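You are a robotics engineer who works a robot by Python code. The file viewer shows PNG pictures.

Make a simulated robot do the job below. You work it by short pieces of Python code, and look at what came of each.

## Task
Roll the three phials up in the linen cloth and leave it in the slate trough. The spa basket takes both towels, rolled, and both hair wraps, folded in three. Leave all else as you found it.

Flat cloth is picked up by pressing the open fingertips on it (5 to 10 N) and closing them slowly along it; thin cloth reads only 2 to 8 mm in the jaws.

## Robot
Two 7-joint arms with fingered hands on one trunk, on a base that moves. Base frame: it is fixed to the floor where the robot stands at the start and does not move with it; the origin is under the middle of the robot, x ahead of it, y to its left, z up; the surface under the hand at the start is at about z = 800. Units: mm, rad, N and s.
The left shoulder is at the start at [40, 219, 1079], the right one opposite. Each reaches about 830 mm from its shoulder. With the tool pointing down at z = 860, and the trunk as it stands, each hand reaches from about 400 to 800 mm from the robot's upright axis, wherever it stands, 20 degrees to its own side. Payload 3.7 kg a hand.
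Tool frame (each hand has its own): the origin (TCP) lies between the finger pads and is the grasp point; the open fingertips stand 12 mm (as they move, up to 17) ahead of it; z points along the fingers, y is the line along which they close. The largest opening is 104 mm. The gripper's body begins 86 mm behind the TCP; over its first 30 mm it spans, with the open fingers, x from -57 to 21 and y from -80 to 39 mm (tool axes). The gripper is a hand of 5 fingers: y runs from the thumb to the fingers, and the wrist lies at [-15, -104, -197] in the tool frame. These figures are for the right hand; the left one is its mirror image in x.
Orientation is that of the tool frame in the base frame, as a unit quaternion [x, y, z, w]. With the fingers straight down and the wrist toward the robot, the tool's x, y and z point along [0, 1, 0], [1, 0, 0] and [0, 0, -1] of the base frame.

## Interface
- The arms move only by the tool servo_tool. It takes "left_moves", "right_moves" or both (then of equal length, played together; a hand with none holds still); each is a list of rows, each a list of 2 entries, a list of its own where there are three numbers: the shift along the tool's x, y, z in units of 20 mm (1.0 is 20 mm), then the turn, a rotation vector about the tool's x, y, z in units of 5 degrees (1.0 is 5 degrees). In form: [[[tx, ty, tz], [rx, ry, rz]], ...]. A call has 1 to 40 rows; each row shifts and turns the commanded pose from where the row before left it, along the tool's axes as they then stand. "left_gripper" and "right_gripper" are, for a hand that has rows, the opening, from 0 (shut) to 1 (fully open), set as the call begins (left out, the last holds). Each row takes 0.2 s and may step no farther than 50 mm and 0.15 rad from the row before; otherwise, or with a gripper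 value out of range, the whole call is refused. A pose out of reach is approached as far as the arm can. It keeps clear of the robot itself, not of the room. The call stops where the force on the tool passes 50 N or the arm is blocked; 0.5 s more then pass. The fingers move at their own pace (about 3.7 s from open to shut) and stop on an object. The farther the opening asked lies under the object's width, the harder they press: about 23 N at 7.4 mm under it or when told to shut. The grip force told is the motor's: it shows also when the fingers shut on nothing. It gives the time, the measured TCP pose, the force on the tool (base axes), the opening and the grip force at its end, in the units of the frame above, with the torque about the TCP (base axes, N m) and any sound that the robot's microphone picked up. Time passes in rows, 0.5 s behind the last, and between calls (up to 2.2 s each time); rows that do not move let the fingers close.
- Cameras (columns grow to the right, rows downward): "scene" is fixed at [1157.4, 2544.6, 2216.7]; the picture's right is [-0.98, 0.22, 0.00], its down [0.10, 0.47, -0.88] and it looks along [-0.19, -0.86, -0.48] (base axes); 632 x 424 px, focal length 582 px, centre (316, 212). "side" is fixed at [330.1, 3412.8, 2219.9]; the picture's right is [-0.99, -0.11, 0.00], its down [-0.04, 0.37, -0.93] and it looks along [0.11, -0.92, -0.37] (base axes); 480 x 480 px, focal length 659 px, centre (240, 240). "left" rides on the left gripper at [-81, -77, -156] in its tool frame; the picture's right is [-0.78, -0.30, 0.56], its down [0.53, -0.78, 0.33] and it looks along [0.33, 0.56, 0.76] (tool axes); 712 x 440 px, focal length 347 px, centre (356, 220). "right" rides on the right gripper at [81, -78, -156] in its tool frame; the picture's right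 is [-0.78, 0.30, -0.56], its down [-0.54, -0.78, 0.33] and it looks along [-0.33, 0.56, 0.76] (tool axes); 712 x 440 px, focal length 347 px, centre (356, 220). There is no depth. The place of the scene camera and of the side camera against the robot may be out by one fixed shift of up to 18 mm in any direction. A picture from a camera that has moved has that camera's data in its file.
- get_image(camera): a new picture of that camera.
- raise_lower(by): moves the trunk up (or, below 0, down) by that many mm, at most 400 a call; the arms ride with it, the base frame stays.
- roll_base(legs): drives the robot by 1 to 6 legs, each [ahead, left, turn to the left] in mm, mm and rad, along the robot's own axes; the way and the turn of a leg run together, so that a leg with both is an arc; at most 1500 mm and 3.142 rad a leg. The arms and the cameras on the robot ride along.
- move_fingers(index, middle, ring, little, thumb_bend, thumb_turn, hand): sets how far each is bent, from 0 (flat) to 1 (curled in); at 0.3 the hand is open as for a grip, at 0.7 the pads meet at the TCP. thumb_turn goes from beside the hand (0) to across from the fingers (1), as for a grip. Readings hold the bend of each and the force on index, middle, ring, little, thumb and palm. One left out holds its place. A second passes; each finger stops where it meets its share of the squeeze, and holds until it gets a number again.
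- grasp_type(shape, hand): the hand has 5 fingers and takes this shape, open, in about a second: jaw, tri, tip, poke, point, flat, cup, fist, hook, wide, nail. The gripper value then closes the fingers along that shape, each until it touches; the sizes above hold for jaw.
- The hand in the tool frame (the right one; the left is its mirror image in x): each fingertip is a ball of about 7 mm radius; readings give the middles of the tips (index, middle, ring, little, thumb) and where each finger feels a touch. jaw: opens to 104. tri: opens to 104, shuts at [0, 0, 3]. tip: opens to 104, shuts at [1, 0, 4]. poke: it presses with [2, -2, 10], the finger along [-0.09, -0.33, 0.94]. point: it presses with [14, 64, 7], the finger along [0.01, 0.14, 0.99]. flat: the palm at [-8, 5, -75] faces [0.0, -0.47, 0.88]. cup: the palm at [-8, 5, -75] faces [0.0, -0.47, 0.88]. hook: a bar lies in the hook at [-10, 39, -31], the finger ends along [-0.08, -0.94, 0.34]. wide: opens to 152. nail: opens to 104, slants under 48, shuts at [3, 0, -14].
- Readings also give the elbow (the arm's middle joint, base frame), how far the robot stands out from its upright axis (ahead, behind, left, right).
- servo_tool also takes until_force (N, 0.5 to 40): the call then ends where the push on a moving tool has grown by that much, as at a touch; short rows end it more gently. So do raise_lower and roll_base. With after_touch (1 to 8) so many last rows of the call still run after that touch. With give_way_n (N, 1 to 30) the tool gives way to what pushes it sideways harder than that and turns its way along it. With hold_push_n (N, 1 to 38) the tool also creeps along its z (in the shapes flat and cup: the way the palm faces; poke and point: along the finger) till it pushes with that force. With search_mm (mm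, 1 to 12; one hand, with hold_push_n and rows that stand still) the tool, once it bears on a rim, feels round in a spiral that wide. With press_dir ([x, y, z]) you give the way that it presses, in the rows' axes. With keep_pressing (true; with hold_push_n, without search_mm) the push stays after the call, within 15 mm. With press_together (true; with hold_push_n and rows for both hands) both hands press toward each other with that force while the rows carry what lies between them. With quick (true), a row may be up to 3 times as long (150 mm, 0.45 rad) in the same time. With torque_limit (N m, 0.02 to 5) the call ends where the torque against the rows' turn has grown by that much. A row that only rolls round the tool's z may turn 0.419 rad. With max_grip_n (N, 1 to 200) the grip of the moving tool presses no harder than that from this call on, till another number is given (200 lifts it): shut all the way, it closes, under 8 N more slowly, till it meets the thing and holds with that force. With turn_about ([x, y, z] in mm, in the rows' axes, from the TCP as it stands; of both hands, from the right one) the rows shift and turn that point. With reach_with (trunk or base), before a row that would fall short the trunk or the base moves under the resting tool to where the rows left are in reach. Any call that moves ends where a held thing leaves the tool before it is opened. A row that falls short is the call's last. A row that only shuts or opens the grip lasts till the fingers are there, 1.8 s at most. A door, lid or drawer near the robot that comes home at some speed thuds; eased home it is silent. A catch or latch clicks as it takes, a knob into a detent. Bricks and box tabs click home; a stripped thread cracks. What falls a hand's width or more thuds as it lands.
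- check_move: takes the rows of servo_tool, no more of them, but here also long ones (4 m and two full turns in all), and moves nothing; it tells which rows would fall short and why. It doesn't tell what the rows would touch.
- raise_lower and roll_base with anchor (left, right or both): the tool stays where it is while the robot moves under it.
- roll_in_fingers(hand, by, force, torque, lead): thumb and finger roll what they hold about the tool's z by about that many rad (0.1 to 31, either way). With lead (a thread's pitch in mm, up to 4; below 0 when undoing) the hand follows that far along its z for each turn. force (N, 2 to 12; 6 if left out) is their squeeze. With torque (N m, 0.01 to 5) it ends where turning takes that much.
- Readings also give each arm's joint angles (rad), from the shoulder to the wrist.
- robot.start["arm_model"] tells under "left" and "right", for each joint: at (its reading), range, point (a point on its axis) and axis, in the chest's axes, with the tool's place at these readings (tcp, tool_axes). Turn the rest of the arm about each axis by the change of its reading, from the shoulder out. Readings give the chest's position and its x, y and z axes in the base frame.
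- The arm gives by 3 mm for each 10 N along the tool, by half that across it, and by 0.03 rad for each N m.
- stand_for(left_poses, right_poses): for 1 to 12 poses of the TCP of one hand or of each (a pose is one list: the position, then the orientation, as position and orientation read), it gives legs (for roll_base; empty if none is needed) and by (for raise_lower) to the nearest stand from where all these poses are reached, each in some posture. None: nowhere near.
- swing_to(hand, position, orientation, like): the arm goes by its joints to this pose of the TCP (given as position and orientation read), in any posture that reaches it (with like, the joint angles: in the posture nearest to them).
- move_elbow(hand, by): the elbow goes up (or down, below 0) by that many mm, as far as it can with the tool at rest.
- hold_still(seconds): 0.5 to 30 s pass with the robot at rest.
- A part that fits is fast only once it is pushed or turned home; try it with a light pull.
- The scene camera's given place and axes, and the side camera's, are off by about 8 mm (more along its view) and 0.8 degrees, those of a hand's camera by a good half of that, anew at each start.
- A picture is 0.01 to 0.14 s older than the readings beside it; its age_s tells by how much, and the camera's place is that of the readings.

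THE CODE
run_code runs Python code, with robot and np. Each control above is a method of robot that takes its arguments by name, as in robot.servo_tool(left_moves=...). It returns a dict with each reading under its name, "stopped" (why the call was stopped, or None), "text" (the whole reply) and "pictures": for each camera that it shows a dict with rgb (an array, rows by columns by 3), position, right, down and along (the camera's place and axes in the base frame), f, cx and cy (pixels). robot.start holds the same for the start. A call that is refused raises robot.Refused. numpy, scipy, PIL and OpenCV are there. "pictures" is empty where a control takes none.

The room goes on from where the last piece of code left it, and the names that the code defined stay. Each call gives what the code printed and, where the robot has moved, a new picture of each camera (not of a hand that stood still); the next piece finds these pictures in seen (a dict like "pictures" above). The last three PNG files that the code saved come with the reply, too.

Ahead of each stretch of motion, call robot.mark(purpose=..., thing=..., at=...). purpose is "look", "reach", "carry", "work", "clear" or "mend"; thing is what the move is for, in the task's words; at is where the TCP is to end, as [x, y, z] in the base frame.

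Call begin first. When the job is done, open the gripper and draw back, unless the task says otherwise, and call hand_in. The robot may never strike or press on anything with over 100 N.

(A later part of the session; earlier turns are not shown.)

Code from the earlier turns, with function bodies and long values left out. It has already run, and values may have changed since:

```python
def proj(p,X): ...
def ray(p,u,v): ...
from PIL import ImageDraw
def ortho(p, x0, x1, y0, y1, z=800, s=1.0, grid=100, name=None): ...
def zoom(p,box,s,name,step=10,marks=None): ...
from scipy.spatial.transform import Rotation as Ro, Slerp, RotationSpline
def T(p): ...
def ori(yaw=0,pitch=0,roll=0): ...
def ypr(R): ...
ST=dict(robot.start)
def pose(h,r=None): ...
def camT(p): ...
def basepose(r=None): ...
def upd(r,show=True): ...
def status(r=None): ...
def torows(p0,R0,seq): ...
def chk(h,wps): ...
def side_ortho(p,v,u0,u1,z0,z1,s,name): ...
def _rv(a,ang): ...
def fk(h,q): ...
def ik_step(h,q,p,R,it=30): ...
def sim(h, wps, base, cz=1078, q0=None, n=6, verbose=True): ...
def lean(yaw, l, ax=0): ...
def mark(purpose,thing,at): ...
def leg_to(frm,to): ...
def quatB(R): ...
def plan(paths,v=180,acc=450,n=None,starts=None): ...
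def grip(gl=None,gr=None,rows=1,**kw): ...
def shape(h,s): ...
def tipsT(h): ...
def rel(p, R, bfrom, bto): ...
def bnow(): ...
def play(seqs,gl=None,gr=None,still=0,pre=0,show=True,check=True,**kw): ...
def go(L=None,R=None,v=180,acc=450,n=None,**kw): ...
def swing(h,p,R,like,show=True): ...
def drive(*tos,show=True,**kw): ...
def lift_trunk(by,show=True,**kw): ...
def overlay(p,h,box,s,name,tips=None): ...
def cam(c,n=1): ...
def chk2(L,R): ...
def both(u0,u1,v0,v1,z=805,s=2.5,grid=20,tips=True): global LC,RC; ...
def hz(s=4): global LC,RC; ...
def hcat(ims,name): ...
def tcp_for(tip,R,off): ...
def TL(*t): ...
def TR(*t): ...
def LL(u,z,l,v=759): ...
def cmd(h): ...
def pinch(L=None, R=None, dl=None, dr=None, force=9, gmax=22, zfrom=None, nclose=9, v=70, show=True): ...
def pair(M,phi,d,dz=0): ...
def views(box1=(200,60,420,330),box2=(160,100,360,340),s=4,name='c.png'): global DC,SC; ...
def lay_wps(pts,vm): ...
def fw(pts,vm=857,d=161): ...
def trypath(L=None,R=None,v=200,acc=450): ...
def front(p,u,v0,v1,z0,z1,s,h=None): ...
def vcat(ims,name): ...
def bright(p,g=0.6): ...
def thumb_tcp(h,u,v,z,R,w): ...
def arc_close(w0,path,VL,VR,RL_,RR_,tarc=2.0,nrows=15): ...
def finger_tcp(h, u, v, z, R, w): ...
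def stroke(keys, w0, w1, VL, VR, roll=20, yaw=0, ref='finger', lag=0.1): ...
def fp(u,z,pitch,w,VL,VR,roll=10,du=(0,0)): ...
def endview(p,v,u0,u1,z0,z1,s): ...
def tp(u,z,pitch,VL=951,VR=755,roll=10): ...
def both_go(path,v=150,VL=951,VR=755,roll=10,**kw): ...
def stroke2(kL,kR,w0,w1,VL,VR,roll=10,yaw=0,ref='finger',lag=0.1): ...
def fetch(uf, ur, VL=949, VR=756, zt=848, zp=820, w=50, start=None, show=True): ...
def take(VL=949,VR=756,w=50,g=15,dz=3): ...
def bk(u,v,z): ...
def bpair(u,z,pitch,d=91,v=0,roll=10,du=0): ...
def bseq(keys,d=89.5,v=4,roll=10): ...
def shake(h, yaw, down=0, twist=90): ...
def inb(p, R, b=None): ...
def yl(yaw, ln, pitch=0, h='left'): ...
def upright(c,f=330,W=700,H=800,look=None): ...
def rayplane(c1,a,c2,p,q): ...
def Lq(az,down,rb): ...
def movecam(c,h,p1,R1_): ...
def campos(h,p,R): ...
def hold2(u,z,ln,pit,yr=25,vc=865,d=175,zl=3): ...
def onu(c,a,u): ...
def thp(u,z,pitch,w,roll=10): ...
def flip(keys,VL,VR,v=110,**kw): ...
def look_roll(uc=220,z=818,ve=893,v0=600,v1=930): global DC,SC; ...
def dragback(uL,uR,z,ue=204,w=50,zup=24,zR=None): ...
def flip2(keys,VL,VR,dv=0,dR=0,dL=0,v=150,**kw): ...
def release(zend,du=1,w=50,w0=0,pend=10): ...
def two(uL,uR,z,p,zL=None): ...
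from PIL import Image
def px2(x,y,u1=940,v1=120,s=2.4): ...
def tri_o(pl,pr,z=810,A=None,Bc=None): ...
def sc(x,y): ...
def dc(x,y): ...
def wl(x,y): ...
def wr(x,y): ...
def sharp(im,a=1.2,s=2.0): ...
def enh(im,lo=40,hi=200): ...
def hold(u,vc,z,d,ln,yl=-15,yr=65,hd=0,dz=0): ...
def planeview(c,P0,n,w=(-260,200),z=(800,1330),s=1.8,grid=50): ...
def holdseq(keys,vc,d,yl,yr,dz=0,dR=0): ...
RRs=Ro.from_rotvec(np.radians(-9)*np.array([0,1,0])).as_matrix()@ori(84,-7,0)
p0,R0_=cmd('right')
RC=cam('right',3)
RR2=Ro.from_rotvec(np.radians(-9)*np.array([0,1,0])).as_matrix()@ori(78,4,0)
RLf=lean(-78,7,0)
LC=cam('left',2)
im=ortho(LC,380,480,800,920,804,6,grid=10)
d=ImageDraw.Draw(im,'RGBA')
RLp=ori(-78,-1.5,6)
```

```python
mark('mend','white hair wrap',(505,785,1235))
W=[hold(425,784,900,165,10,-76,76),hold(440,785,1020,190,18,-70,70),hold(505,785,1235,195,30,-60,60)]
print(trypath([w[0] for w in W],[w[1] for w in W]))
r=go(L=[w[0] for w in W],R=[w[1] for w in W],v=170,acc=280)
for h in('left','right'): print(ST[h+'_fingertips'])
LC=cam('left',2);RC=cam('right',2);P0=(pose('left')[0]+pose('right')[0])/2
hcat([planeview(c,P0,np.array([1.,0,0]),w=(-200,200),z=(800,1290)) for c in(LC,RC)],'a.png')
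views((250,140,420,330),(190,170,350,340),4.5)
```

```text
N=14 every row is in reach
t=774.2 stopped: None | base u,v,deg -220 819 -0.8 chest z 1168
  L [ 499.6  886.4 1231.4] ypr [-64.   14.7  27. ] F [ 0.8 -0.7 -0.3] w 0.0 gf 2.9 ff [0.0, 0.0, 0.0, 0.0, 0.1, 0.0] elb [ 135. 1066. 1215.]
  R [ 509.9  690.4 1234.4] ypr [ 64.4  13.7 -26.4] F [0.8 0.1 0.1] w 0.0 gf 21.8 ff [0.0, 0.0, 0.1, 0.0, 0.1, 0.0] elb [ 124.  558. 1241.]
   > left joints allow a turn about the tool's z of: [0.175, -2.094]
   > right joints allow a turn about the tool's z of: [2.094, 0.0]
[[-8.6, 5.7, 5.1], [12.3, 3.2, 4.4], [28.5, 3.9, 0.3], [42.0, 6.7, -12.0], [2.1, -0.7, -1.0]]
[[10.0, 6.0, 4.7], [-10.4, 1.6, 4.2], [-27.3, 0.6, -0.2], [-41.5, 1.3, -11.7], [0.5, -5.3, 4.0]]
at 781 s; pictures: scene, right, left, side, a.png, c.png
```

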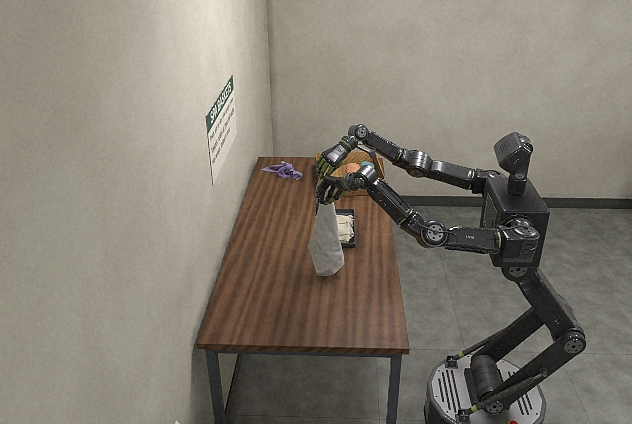

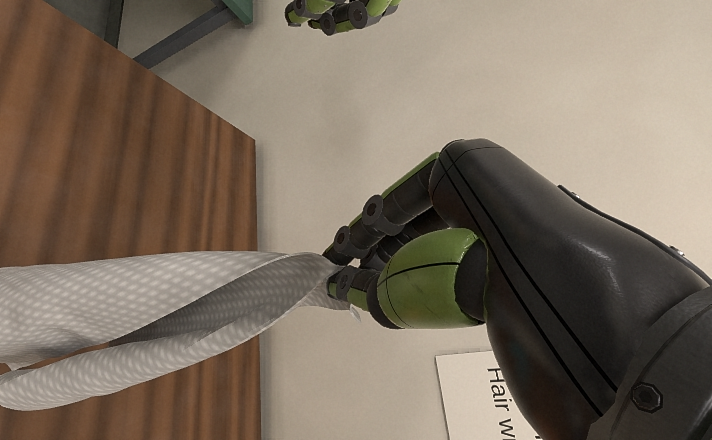

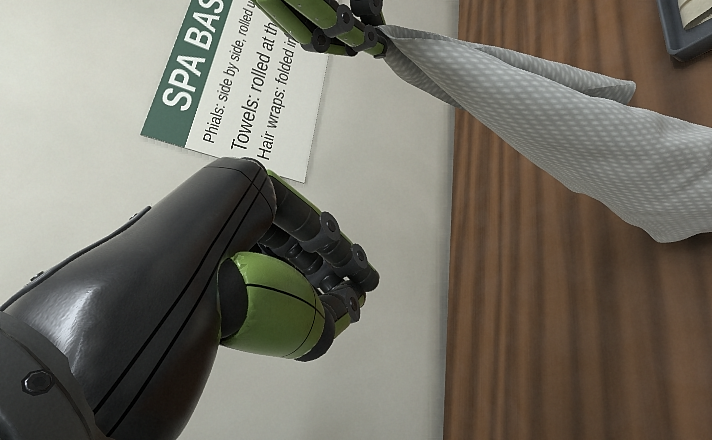

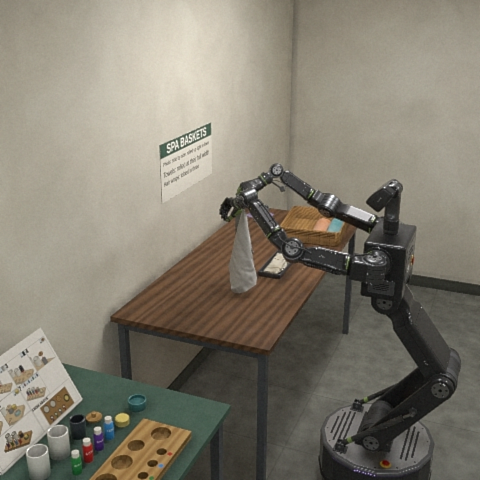

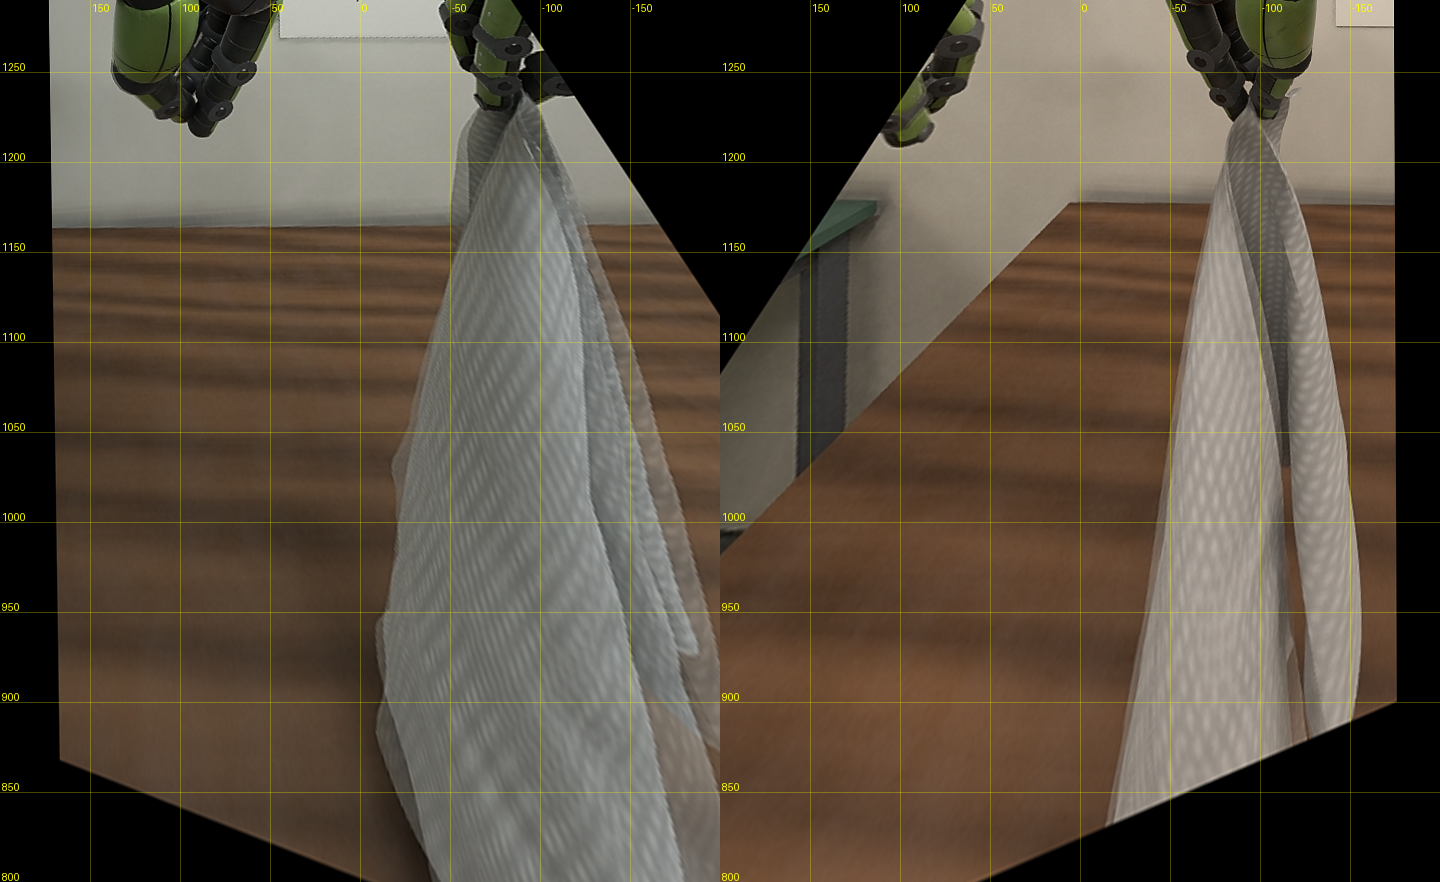

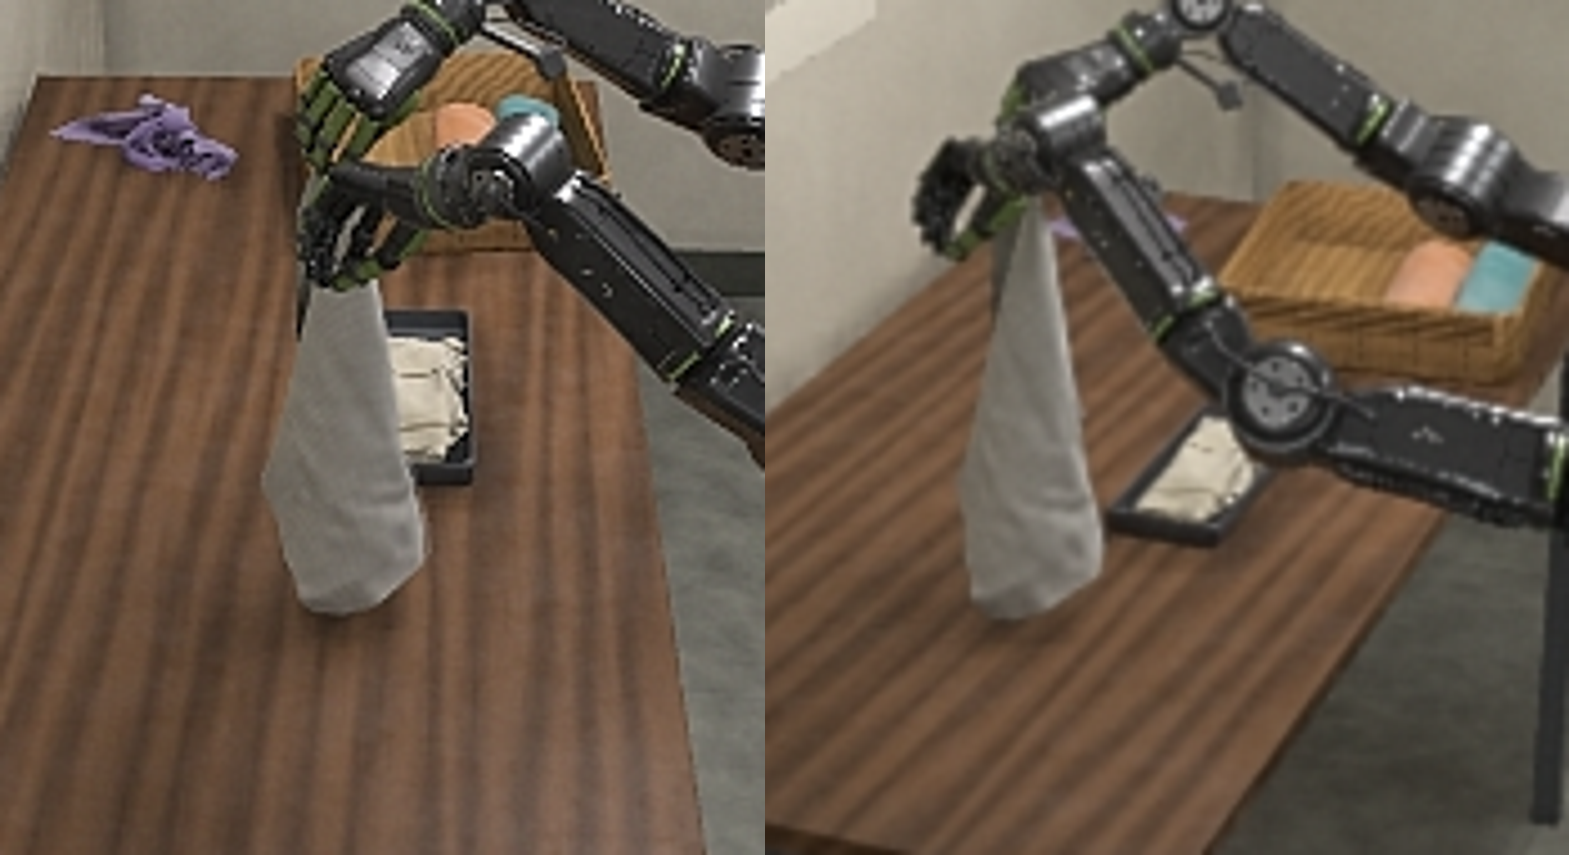

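```python
LC=cam('left',8);RC=cam('right',8)
a=upright(LC,f=520,W=600,H=900,look=(505,690,1020)); b=upright(RC,f=420,W=600,H=900,look=(505,690,1080))
hcat([Image.fromarray(a['rgb']),Image.fromarray(b['rgb'])],'a.png')
enh(zoom(RC,(0,230,380,440),4,None,step=0),30,200).save('b.png')
enh(zoom(LC,(370,10,712,260),4,None,step=0),30,190).save('c.png')
print(LC['position'],RC['position'])
```

```text
[ 325.5  912.9 1310. ] [ 341.1  658.7 1318. ]
at 794 s; pictures: a.png, b.png, c.png
```

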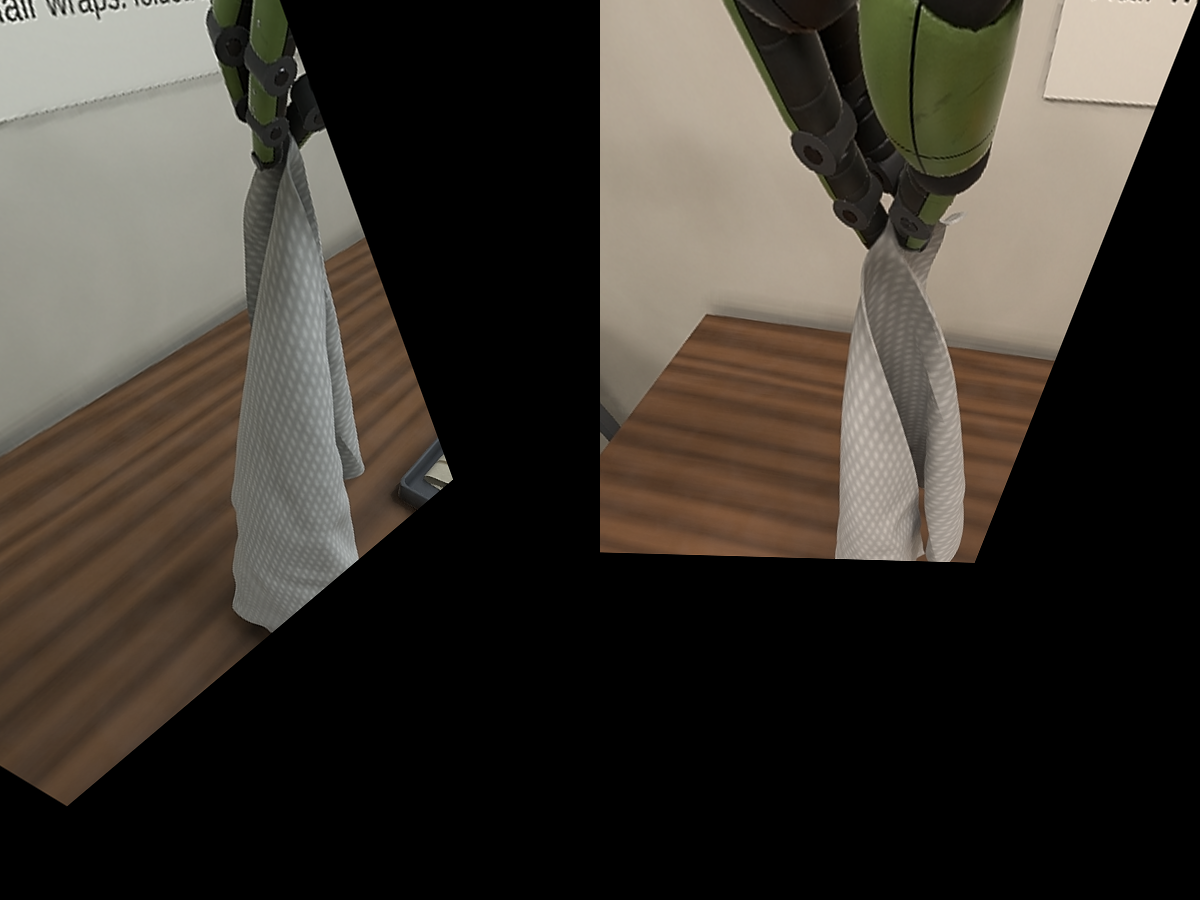

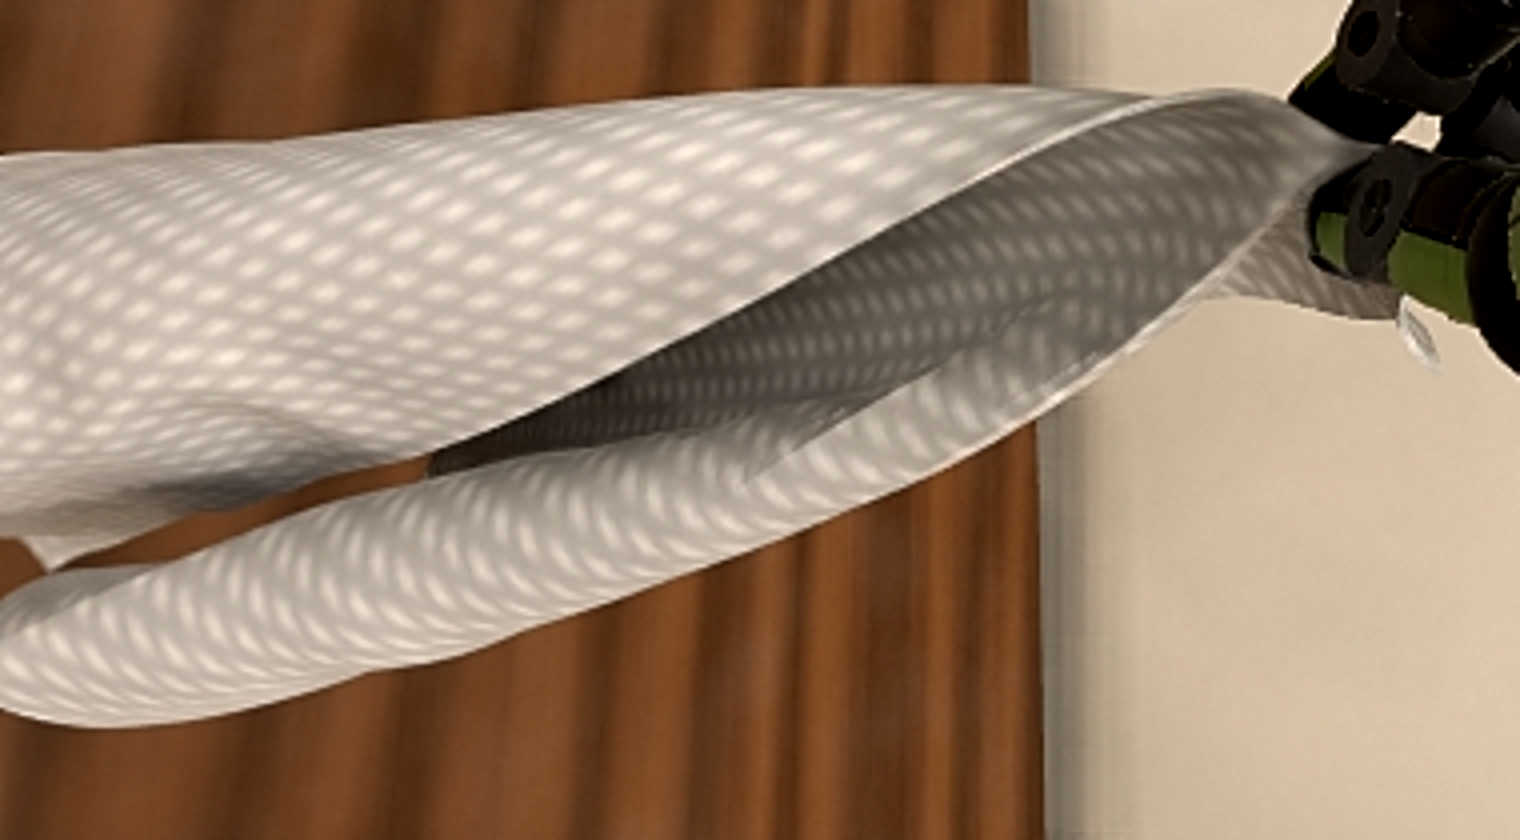

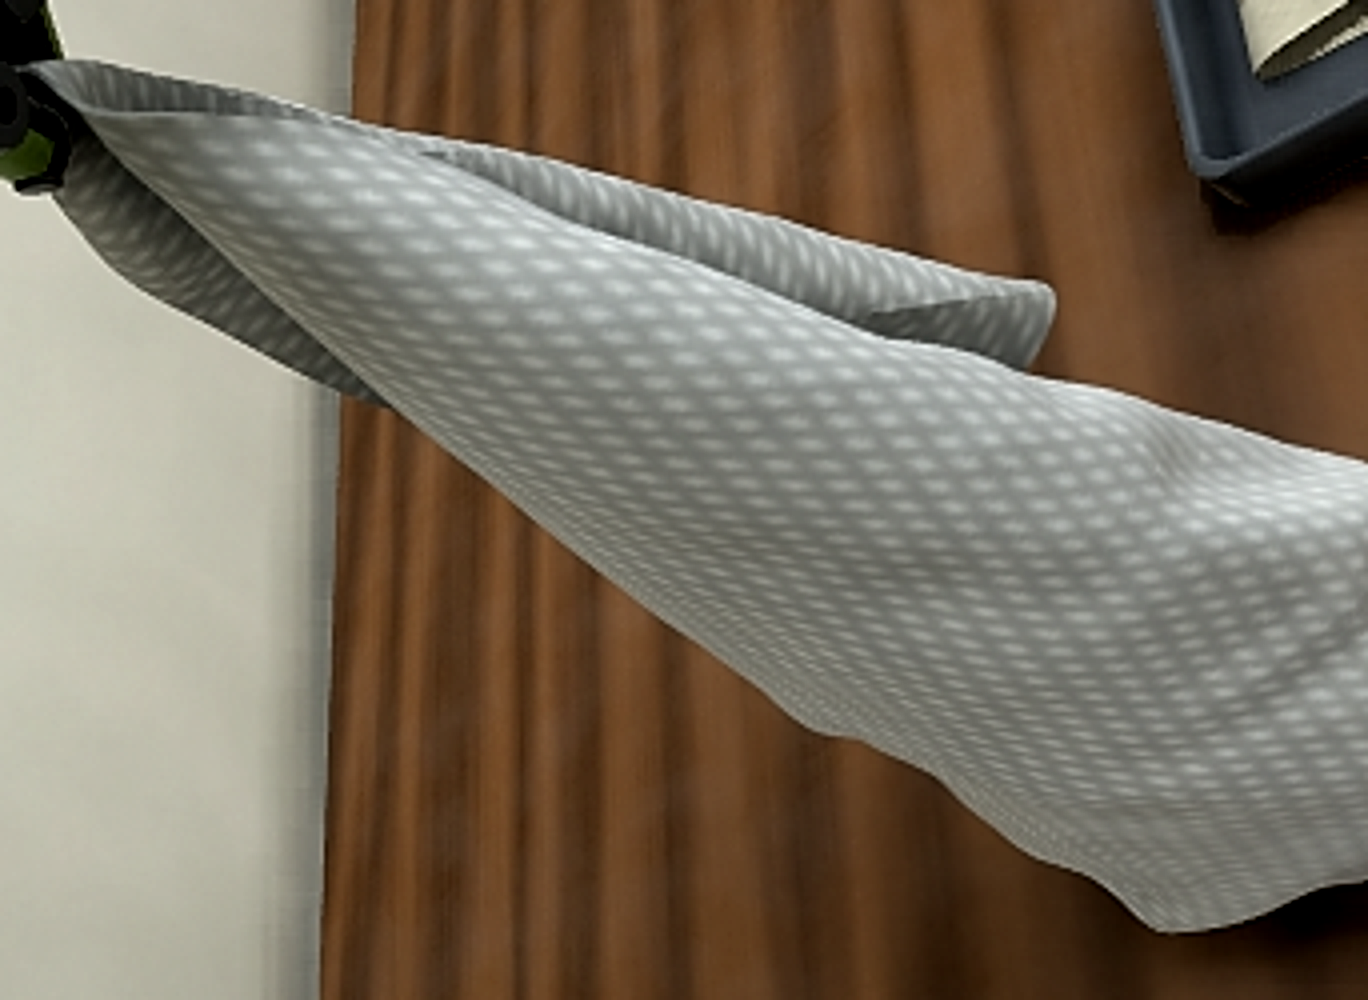

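```python
Rw=[(np.array([470,690,1268.]),lean(80,30,0)),(np.array([365,700,1272.]),lean(142,30,0))]
Lw=[(np.array([470,900,1160.]),ori(-35,10,-20)),(np.array([410,865,1040.]),ori(5,5,-70))]
print(trypath(Lw,Rw,v=150,acc=250))
sim('right',Rw,(-220,819,-0.8),1168); sim('left',Lw,(-220,819,-0.8),1168)
print(campos('right',*Rw[-1]),campos('left',*Lw[-1]))
```

```text
N=24 right hand would fall short: row 10, 13, 15, 17, 19, 21, 23 (row 10: the arm is stretched; short by 6.0 mm and 0.052 rad; the last pose is in reach with the trunk moved by 50.0 mm; with reach_with the robot looks for a place from which the rows are in reach)
  err 3 0.01 q [ 1.96  0.05 -0.66  0.16  1.3  -1.44 -1.41] margin 0.13 j4 elbow [ 103.  588. 1304.] wrist [ 365.  586. 1436.]
  err 4 0.09 q [ 2.02  0.05 -0.96  0.35  1.52 -1.99 -2.07] margin 0.02 j6 elbow [  96.  593. 1318.] wrist [ 332.  643. 1486.]
  err 0 0.00 q [ 1.64  0.15 -0.58  0.44  1.26 -1.38 -0.31] margin 0.41 j4 elbow [ 136. 1066. 1209.] wrist [ 407. 1044. 1319.]
  err 0 0.00 q [ 0.72  0.35 -0.37  1.52  1.13 -0.82  0.8 ] margin 0.75 j2 elbow [  36. 1135.  957.] wrist [ 285. 1045. 1084.]
[ 297.   588.1 1412.9] [ 311.   975.7 1162.2]
at 797 s; pictures: scene, side
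```

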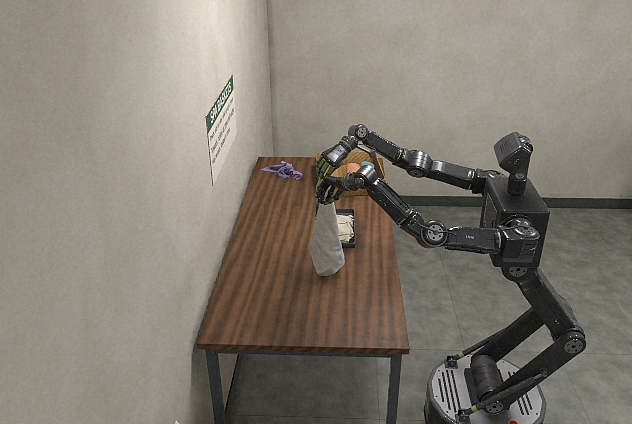

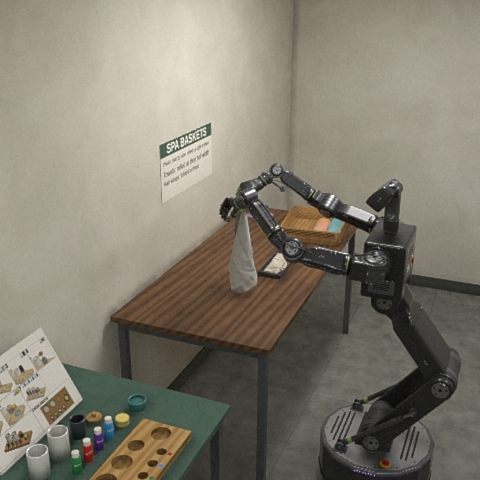

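```python
res=[]
for yaw in(125,140,155):
  for rl in(-20,-45,-70):
    for pit in(0,20):
      for pos in([330,720,1265],[330,800,1265],[270,780,1265]):
        Rq=ori(yaw,pit,rl); Rw=[(np.array([440,700,1262.]),lean(72,35,10)),(np.array(pos,float),Rq)]
        q,o=sim('right',Rw,(-220,819,-0.8),1168,verbose=False,n=4)
        if o[-1][0]<1 and o[-1][1]<.02: res.append((yaw,rl,pit,pos,round(o[-1][2],2),q.round(2)))
for x in res:
    if x[4]>0.3: print(x)
```

```text
(125, -45, 0, [330, 720, 1265], np.float64(0.37), array([ 1.6,  0.4, -0.7,  1.2,  1.9, -1.6, -1.6]))
(125, -45, 0, [330, 800, 1265], np.float64(0.45), array([ 1.6,  0.3, -0.7,  1.2,  1.8, -1.6, -1.5]))
(125, -45, 0, [270, 780, 1265], np.float64(0.46), array([ 1.6,  0.4, -0.7,  1.5,  1.8, -1.6, -1.3]))
(125, -45, 20, [330, 720, 1265], np.float64(0.41), array([ 1.5,  0.4, -0.5,  1.1,  1.9, -1.6, -1.5]))
(125, -45, 20, [330, 800, 1265], np.float64(0.52), array([ 1.5,  0.3, -0.5,  1.1,  1.9, -1.5, -1.4]))
(125, -45, 20, [270, 780, 1265], np.float64(0.54), array([ 1.4,  0.4, -0.5,  1.5,  1.9, -1.5, -1.2]))
(125, -70, 0, [330, 720, 1265], np.float64(0.66), array([ 1.3,  0.5, -0.4,  1.5,  1.8, -1.4, -1.7]))
(125, -70, 0, [330, 800, 1265], np.float64(0.76), array([ 1.4,  0.4, -0.5,  1.6,  1.6, -1.2, -1.6]))
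(125, -70, 0, [270, 780, 1265], np.float64(0.7), array([ 1.3,  0.5, -0.5,  1.8,  1.7, -1.2, -1.5]))
(125, -70, 20, [330, 720, 1265], np.float64(0.75), array([ 1.2,  0.5, -0.3,  1.5,  1.8, -1.3, -1.6]))
(125, -70, 20, [330, 800, 1265], np.float64(0.75), array([ 1.2,  0.3, -0.4,  1.6,  1.7, -1.1, -1.5]))
(125, -70, 20, [270, 780, 1265], np.float64(0.68), array([ 1.1,  0.5, -0.4,  1.8,  1.7, -1.1, -1.3]))
(140, -45, 0, [270, 780, 1265], np.float64(0.33), array([ 1.6,  0.4, -0.7,  1.3,  2. , -1.7, -1.6]))
(140, -45, 20, [270, 780, 1265], np.float64(0.35), array([ 1.5,  0.3, -0.5,  1.2,  2.1, -1.6, -1.5]))
(140, -70, 0, [330, 720, 1265], np.float64(0.44), array([ 1.4,  0.5, -0.4,  1.3,  2. , -1.6, -2. ]))
(140, -70, 0, [330, 800, 1265], np.float64(0.56), array([ 1.4,  0.3, -0.5,  1.3,  1.9, -1.4, -1.9]))
(140, -70, 0, [270, 780, 1265], np.float64(0.59), array([ 1.3,  0.4, -0.4,  1.6,  1.9, -1.4, -1.8]))
(140, -70, 20, [330, 720, 1265], np.float64(0.49), array([ 1.3,  0.4, -0.3,  1.2,  2. , -1.5, -1.8]))
(140, -70, 20, [330, 800, 1265], np.float64(0.62), array([ 1.3,  0.3, -0.4,  1.3,  1.9, -1.4, -1.8]))
(140, -70, 20, [270, 780, 1265], np.float64(0.66), array([ 1.2,  0.4, -0.3,  1.6,  1.9, -1.3, -1.6]))
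(155, -70, 0, [330, 800, 1265], np.float64(0.32), array([ 1.5,  0.2, -0.5,  0.9,  2. , -1.7, -2.2]))
(155, -70, 0, [270, 780, 1265], np.float64(0.38), array([ 1.4,  0.3, -0.5,  1.3,  2.1, -1.6, -2. ]))
(155, -70, 20, [330, 800, 1265], np.float64(0.34), array([ 1.4,  0.2, -0.4,  0.9,  2.1, -1.7, -2. ]))
(155, -70, 20, [270, 780, 1265], np.float64(0.42), array([ 1.3,  0.3, -0.3,  1.3,  2.1, -1.6, -1.8]))
at 797 s; pictures: none, as the robot has not moved
```

```python
mark('mend','white hair wrap',(400,925,1040))
Rw=[(np.array([465,700,1262.]),lean(70,34,8)),(np.array([335,760,1268.]),ori(138,10,-52))]
Lw=[(np.array([480,905,1190.]),ori(-48,13,3)),(np.array([390,930,1040.]),ori(5,5,-70))]
t=trypath(Lw,Rw,v=170,acc=250); print(t)
if 'short' not in t:
    r=go(L=Lw,R=Rw,v=170,acc=250,gl=56/104,still=4)
    print(ST['right_fingertips'])
    LC=cam('left',2);RC=cam('right',2)
    a=upright(LC,f=420,W=700,H=900,look=(335,760,1030)); b=upright(RC,f=420,W=600,H=900,look=(335,760,1080))
    hcat([Image.fromarray(a['rgb']),Image.fromarray(b['rgb'])],'a.png')
    views((300,150,440,330),(215,180,335,340),5)
```

```text
N=20 every row is in reach
t=804.5 stopped: None | base u,v,deg -220 819 -0.8 chest z 1168
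  L [ 391.9  930.1 1038.2] ypr [  4.4   5.7 -70.2] F [ 0.5 -0.5 -0.8] w 57.1 gf 0.2 ff [0.0, 0.0, 0.0, 0.0, 0.0, 0.0] elb [  11. 1151.  941.]
  R [ 333.9  758.7 1268.7] ypr [138.8  10.3 -51.2] F [0.8 0.4 0.4] w 0.0 gf 22.3 ff [0.0, 0.1, 0.0, 0.1, 0.0, 0.0] elb [ 127.  524. 1177.]
   > left joints allow a turn about the tool's z of: [1.571, -2.269]
   > right joints allow a turn about the tool's z of: [4.363, -1.396]
[[10.0, 6.0, 4.7], [-10.4, 1.6, 4.2], [-27.3, 0.6, -0.2], [-41.5, 1.3, -11.7], [1.5, -4.4, 3.1]]
at 808 s; pictures: scene, right, left, side, a.png, c.png
```

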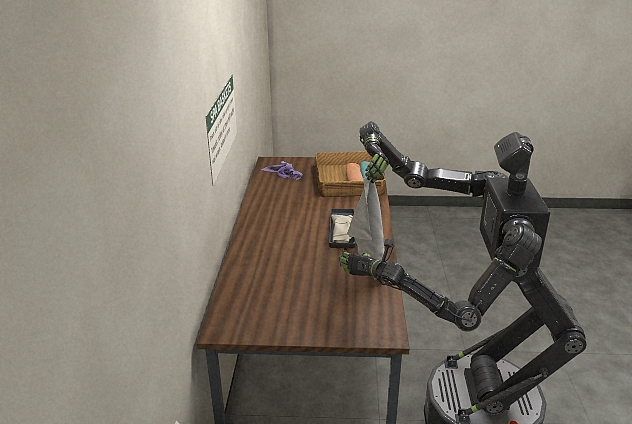

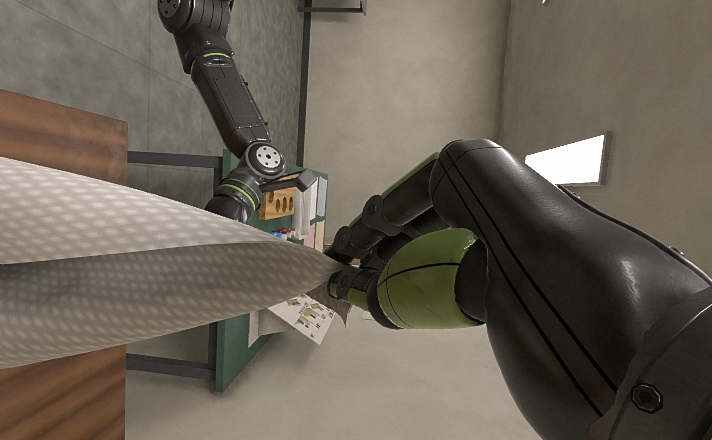

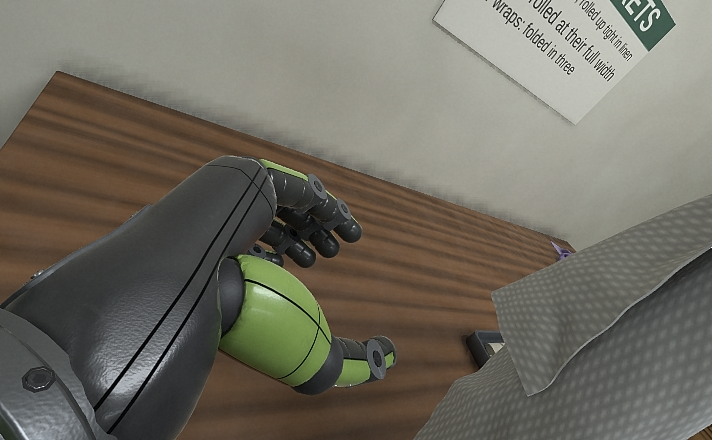

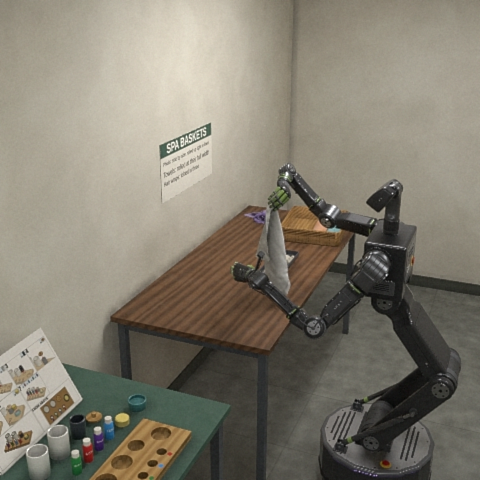

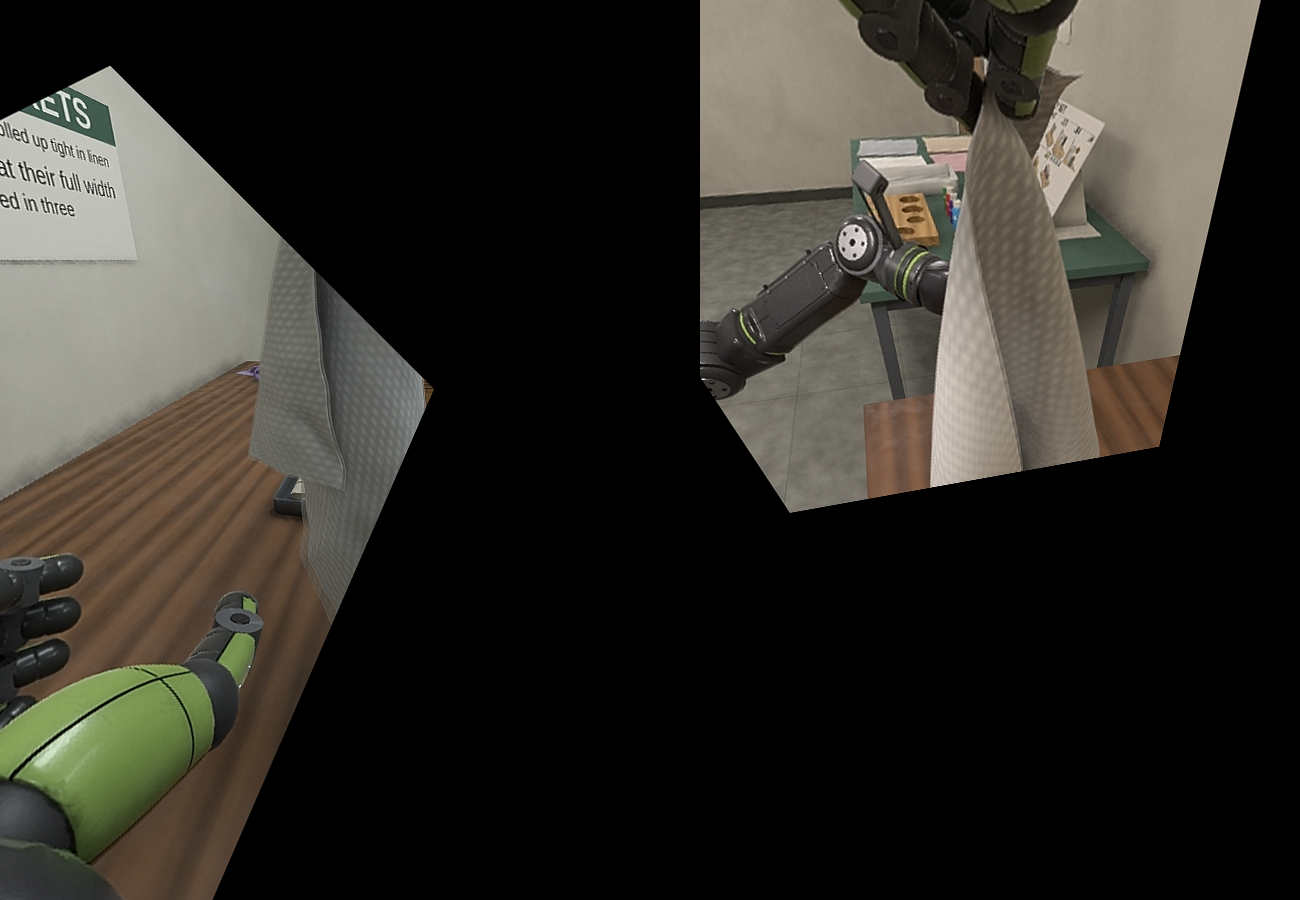

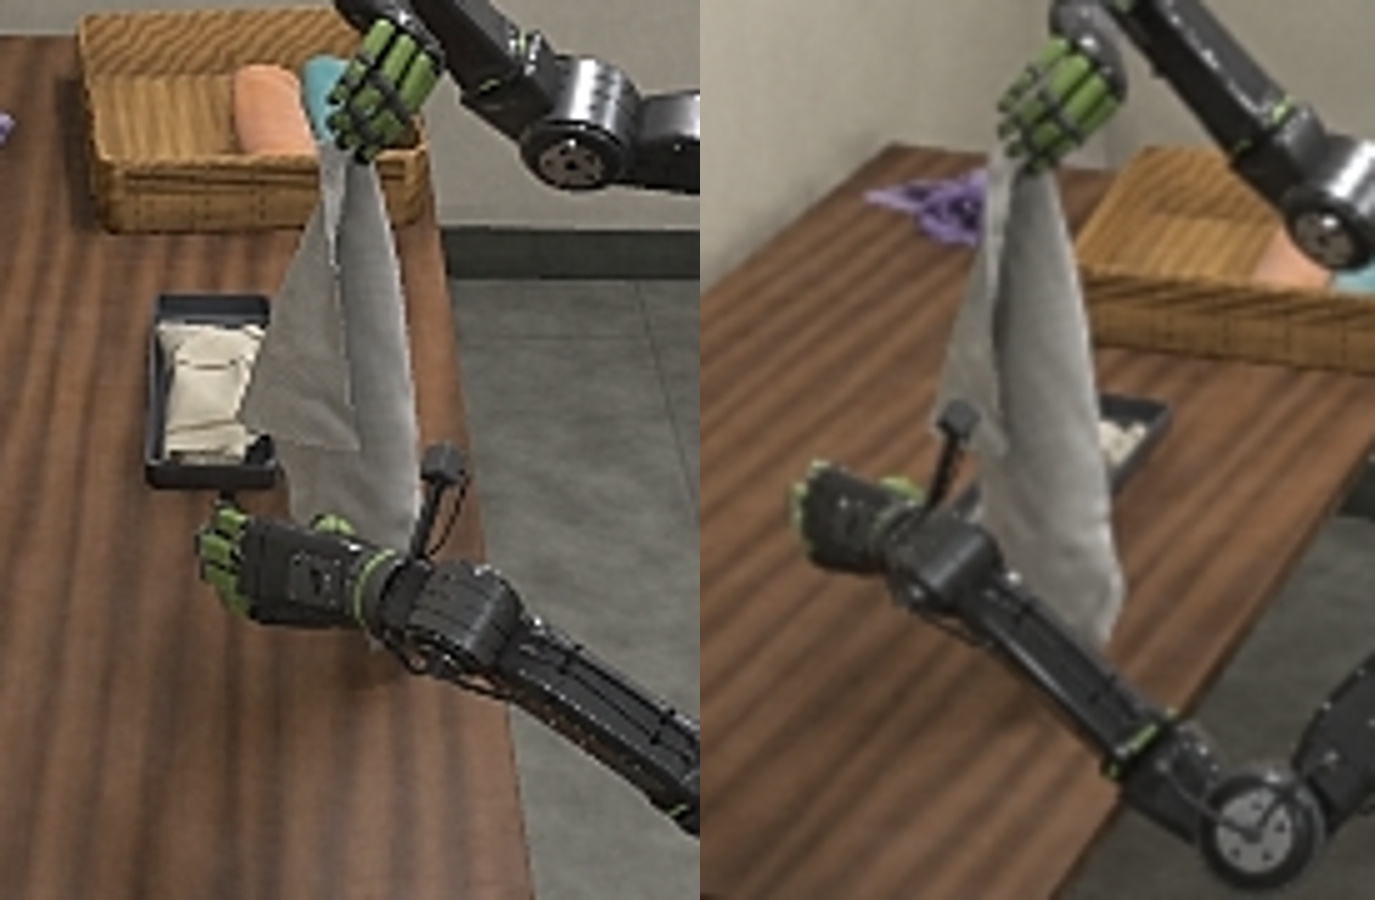

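```python
LC=cam('left',4); SC=cam('scene',4)
zoom(LC,(440,190,712,440),4,'a.png',step=10)
zoom(SC,(340,165,400,260),11,'b.png',step=5,marks=[tuple(proj(SC,t)) for t in list(tipsT('right'))+list(tipsT('left'))])
g=pose('right')[0]
for nm,px in(('F',(529,395)),('ridge',(493,292))):
    d=ray(LC,*px)
    for t in range(200,400,20):
        X=LC['position']+t*d; print(nm,t,X.round(),np.linalg.norm(X-g).round(),proj(SC,X).round(1))
```

```text
F 200 [ 319.  870. 1060.] 237.0 [373.2 241.7]
F 220 [ 322.  853. 1050.] 238.0 [372.2 241.5]
F 240 [ 324.  835. 1040.] 241.0 [371.2 241.3]
F 260 [ 327.  818. 1030.] 246.0 [370.2 241.2]
F 280 [ 329.  801. 1021.] 252.0 [369.3 241. ]
F 300 [ 332.  784. 1011.] 259.0 [368.3 240.9]
F 320 [ 335.  767. 1001.] 268.0 [367.4 240.7]
F 340 [337. 750. 991.] 278.0 [366.5 240.6]
F 360 [340. 732. 981.] 289.0 [365.6 240.4]
F 380 [342. 715. 971.] 301.0 [364.8 240.3]
ridge 200 [ 365.  875. 1076.] 227.0 [361.  238.5]
ridge 220 [ 373.  858. 1068.] 228.0 [358.9 238. ]
ridge 240 [ 380.  841. 1059.] 230.0 [356.9 237.6]
ridge 260 [ 387.  825. 1051.] 234.0 [354.8 237.1]
ridge 280 [ 394.  808. 1043.] 239.0 [352.8 236.7]
ridge 300 [ 402.  791. 1035.] 246.0 [350.9 236.3]
ridge 320 [ 409.  775. 1026.] 254.0 [348.9 235.9]
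ridge 340 [ 416.  758. 1018.] 264.0 [347.  235.4]
ridge 360 [ 424.  741. 1010.] 275.0 [345.2 235. ]
ridge 380 [ 431.  725. 1001.] 286.0 [343.3 234.6]
at 808 s; pictures: a.png, b.png
```

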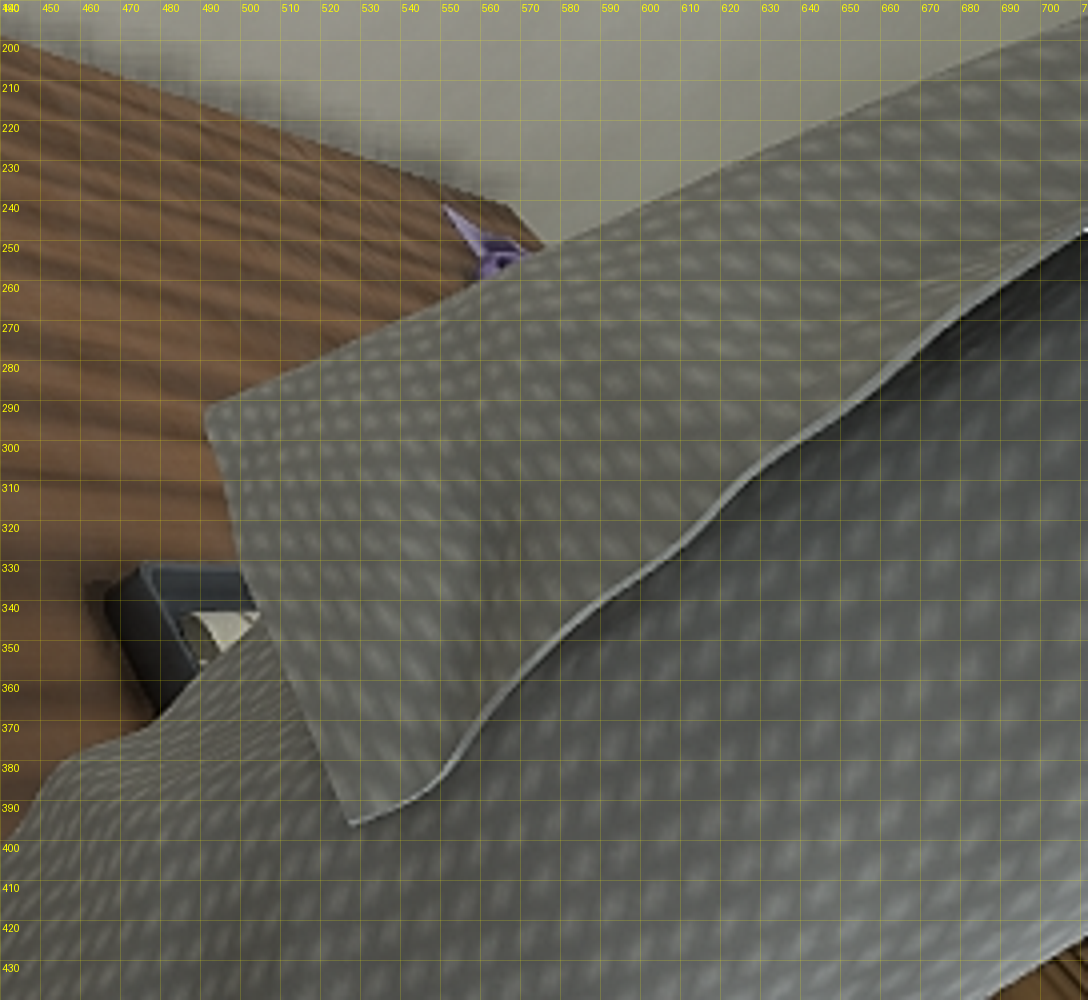

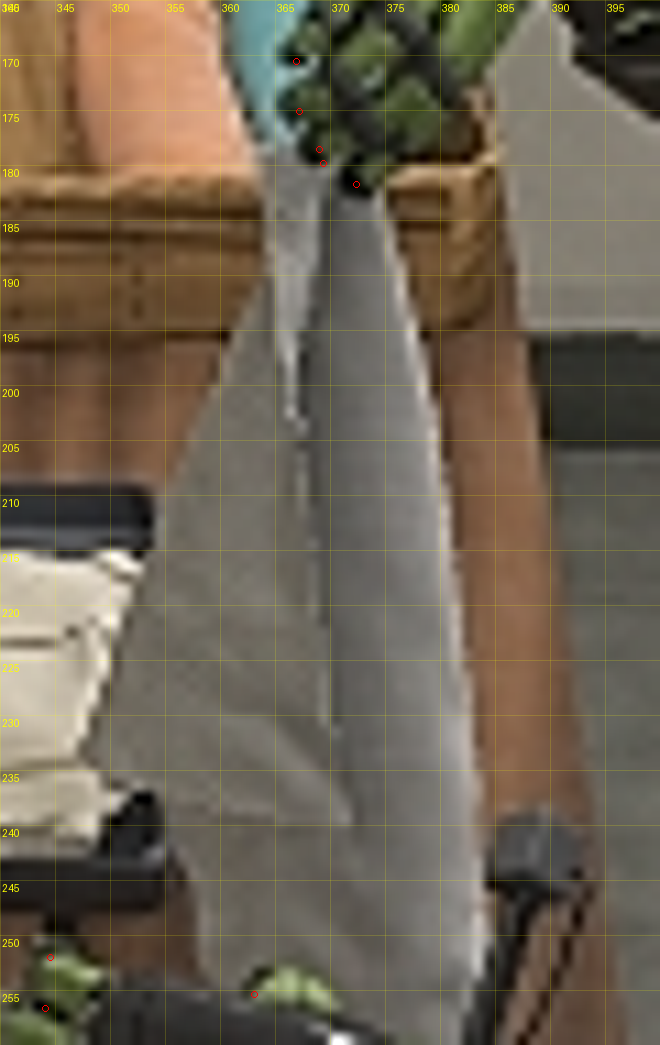

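```python
LF1=LC
RLq=ori(50,0,-78)
Lw=[(np.array([325,905,1052.]),ori(30,2,-75)),(np.array([280,860,1064.]),RLq)]
sim('left',Lw+[(np.array([344,805,1052.]),RLq)],(-220,819,-0.8),1168)
t=trypath(Lw,None,v=150,acc=300); print(t)
if 'short' not in t:
    r=go(L=Lw,v=150,acc=300,gl=44/104)
    LC=cam('left',3); zoom(LC,(260,100,620,440),3,'a.png',step=20)
    views((330,170,430,290),(235,200,335,320),6)
```

```text
err 0 0.00 q [ 0.32  0.2  -0.17  2.15  0.35 -1.02  1.39] margin 0.36 j4 elbow [ -60. 1095.  880.] wrist [ 136. 1021. 1085.]
  err 0 0.00 q [ 0.24 -0.01 -0.52  2.31 -0.48 -1.23  1.82] margin 0.21 j4 elbow [ -86. 1021.  865.] wrist [  63.  906. 1090.]
  err 0 0.00 q [ 0.46 -0.   -0.65  1.98 -0.53 -1.19  2.06] margin 0.40 j2 elbow [ -24. 1020.  892.] wrist [ 127.  851. 1078.]
N=11 every row is in reach
t=810.5 stopped: None | base u,v,deg -220 819 -0.8 chest z 1168
  L [ 279.   859.8 1063.6] ypr [ 49.5   0.2 -78.5] F [ 0.6 -0.4 -0.6] w 44.2 gf 0.1 ff [0.0, 0.1, 0.0, 0.0, 0.1, 0.0] elb [ -84. 1032.  865.]
  R [ 333.7  757.9 1268.6] ypr [138.8  10.3 -51.4] F [0.5 0.5 0.6] w 0.0 gf 22.0 ff [0.1, 0.0, 0.1, 0.1, 0.1, 0.0] elb [ 127.  525. 1178.]
   > left joints allow a turn about the tool's z of: [5.76, -0.175]
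at 810 s; pictures: scene, left, side, a.png, c.png
```

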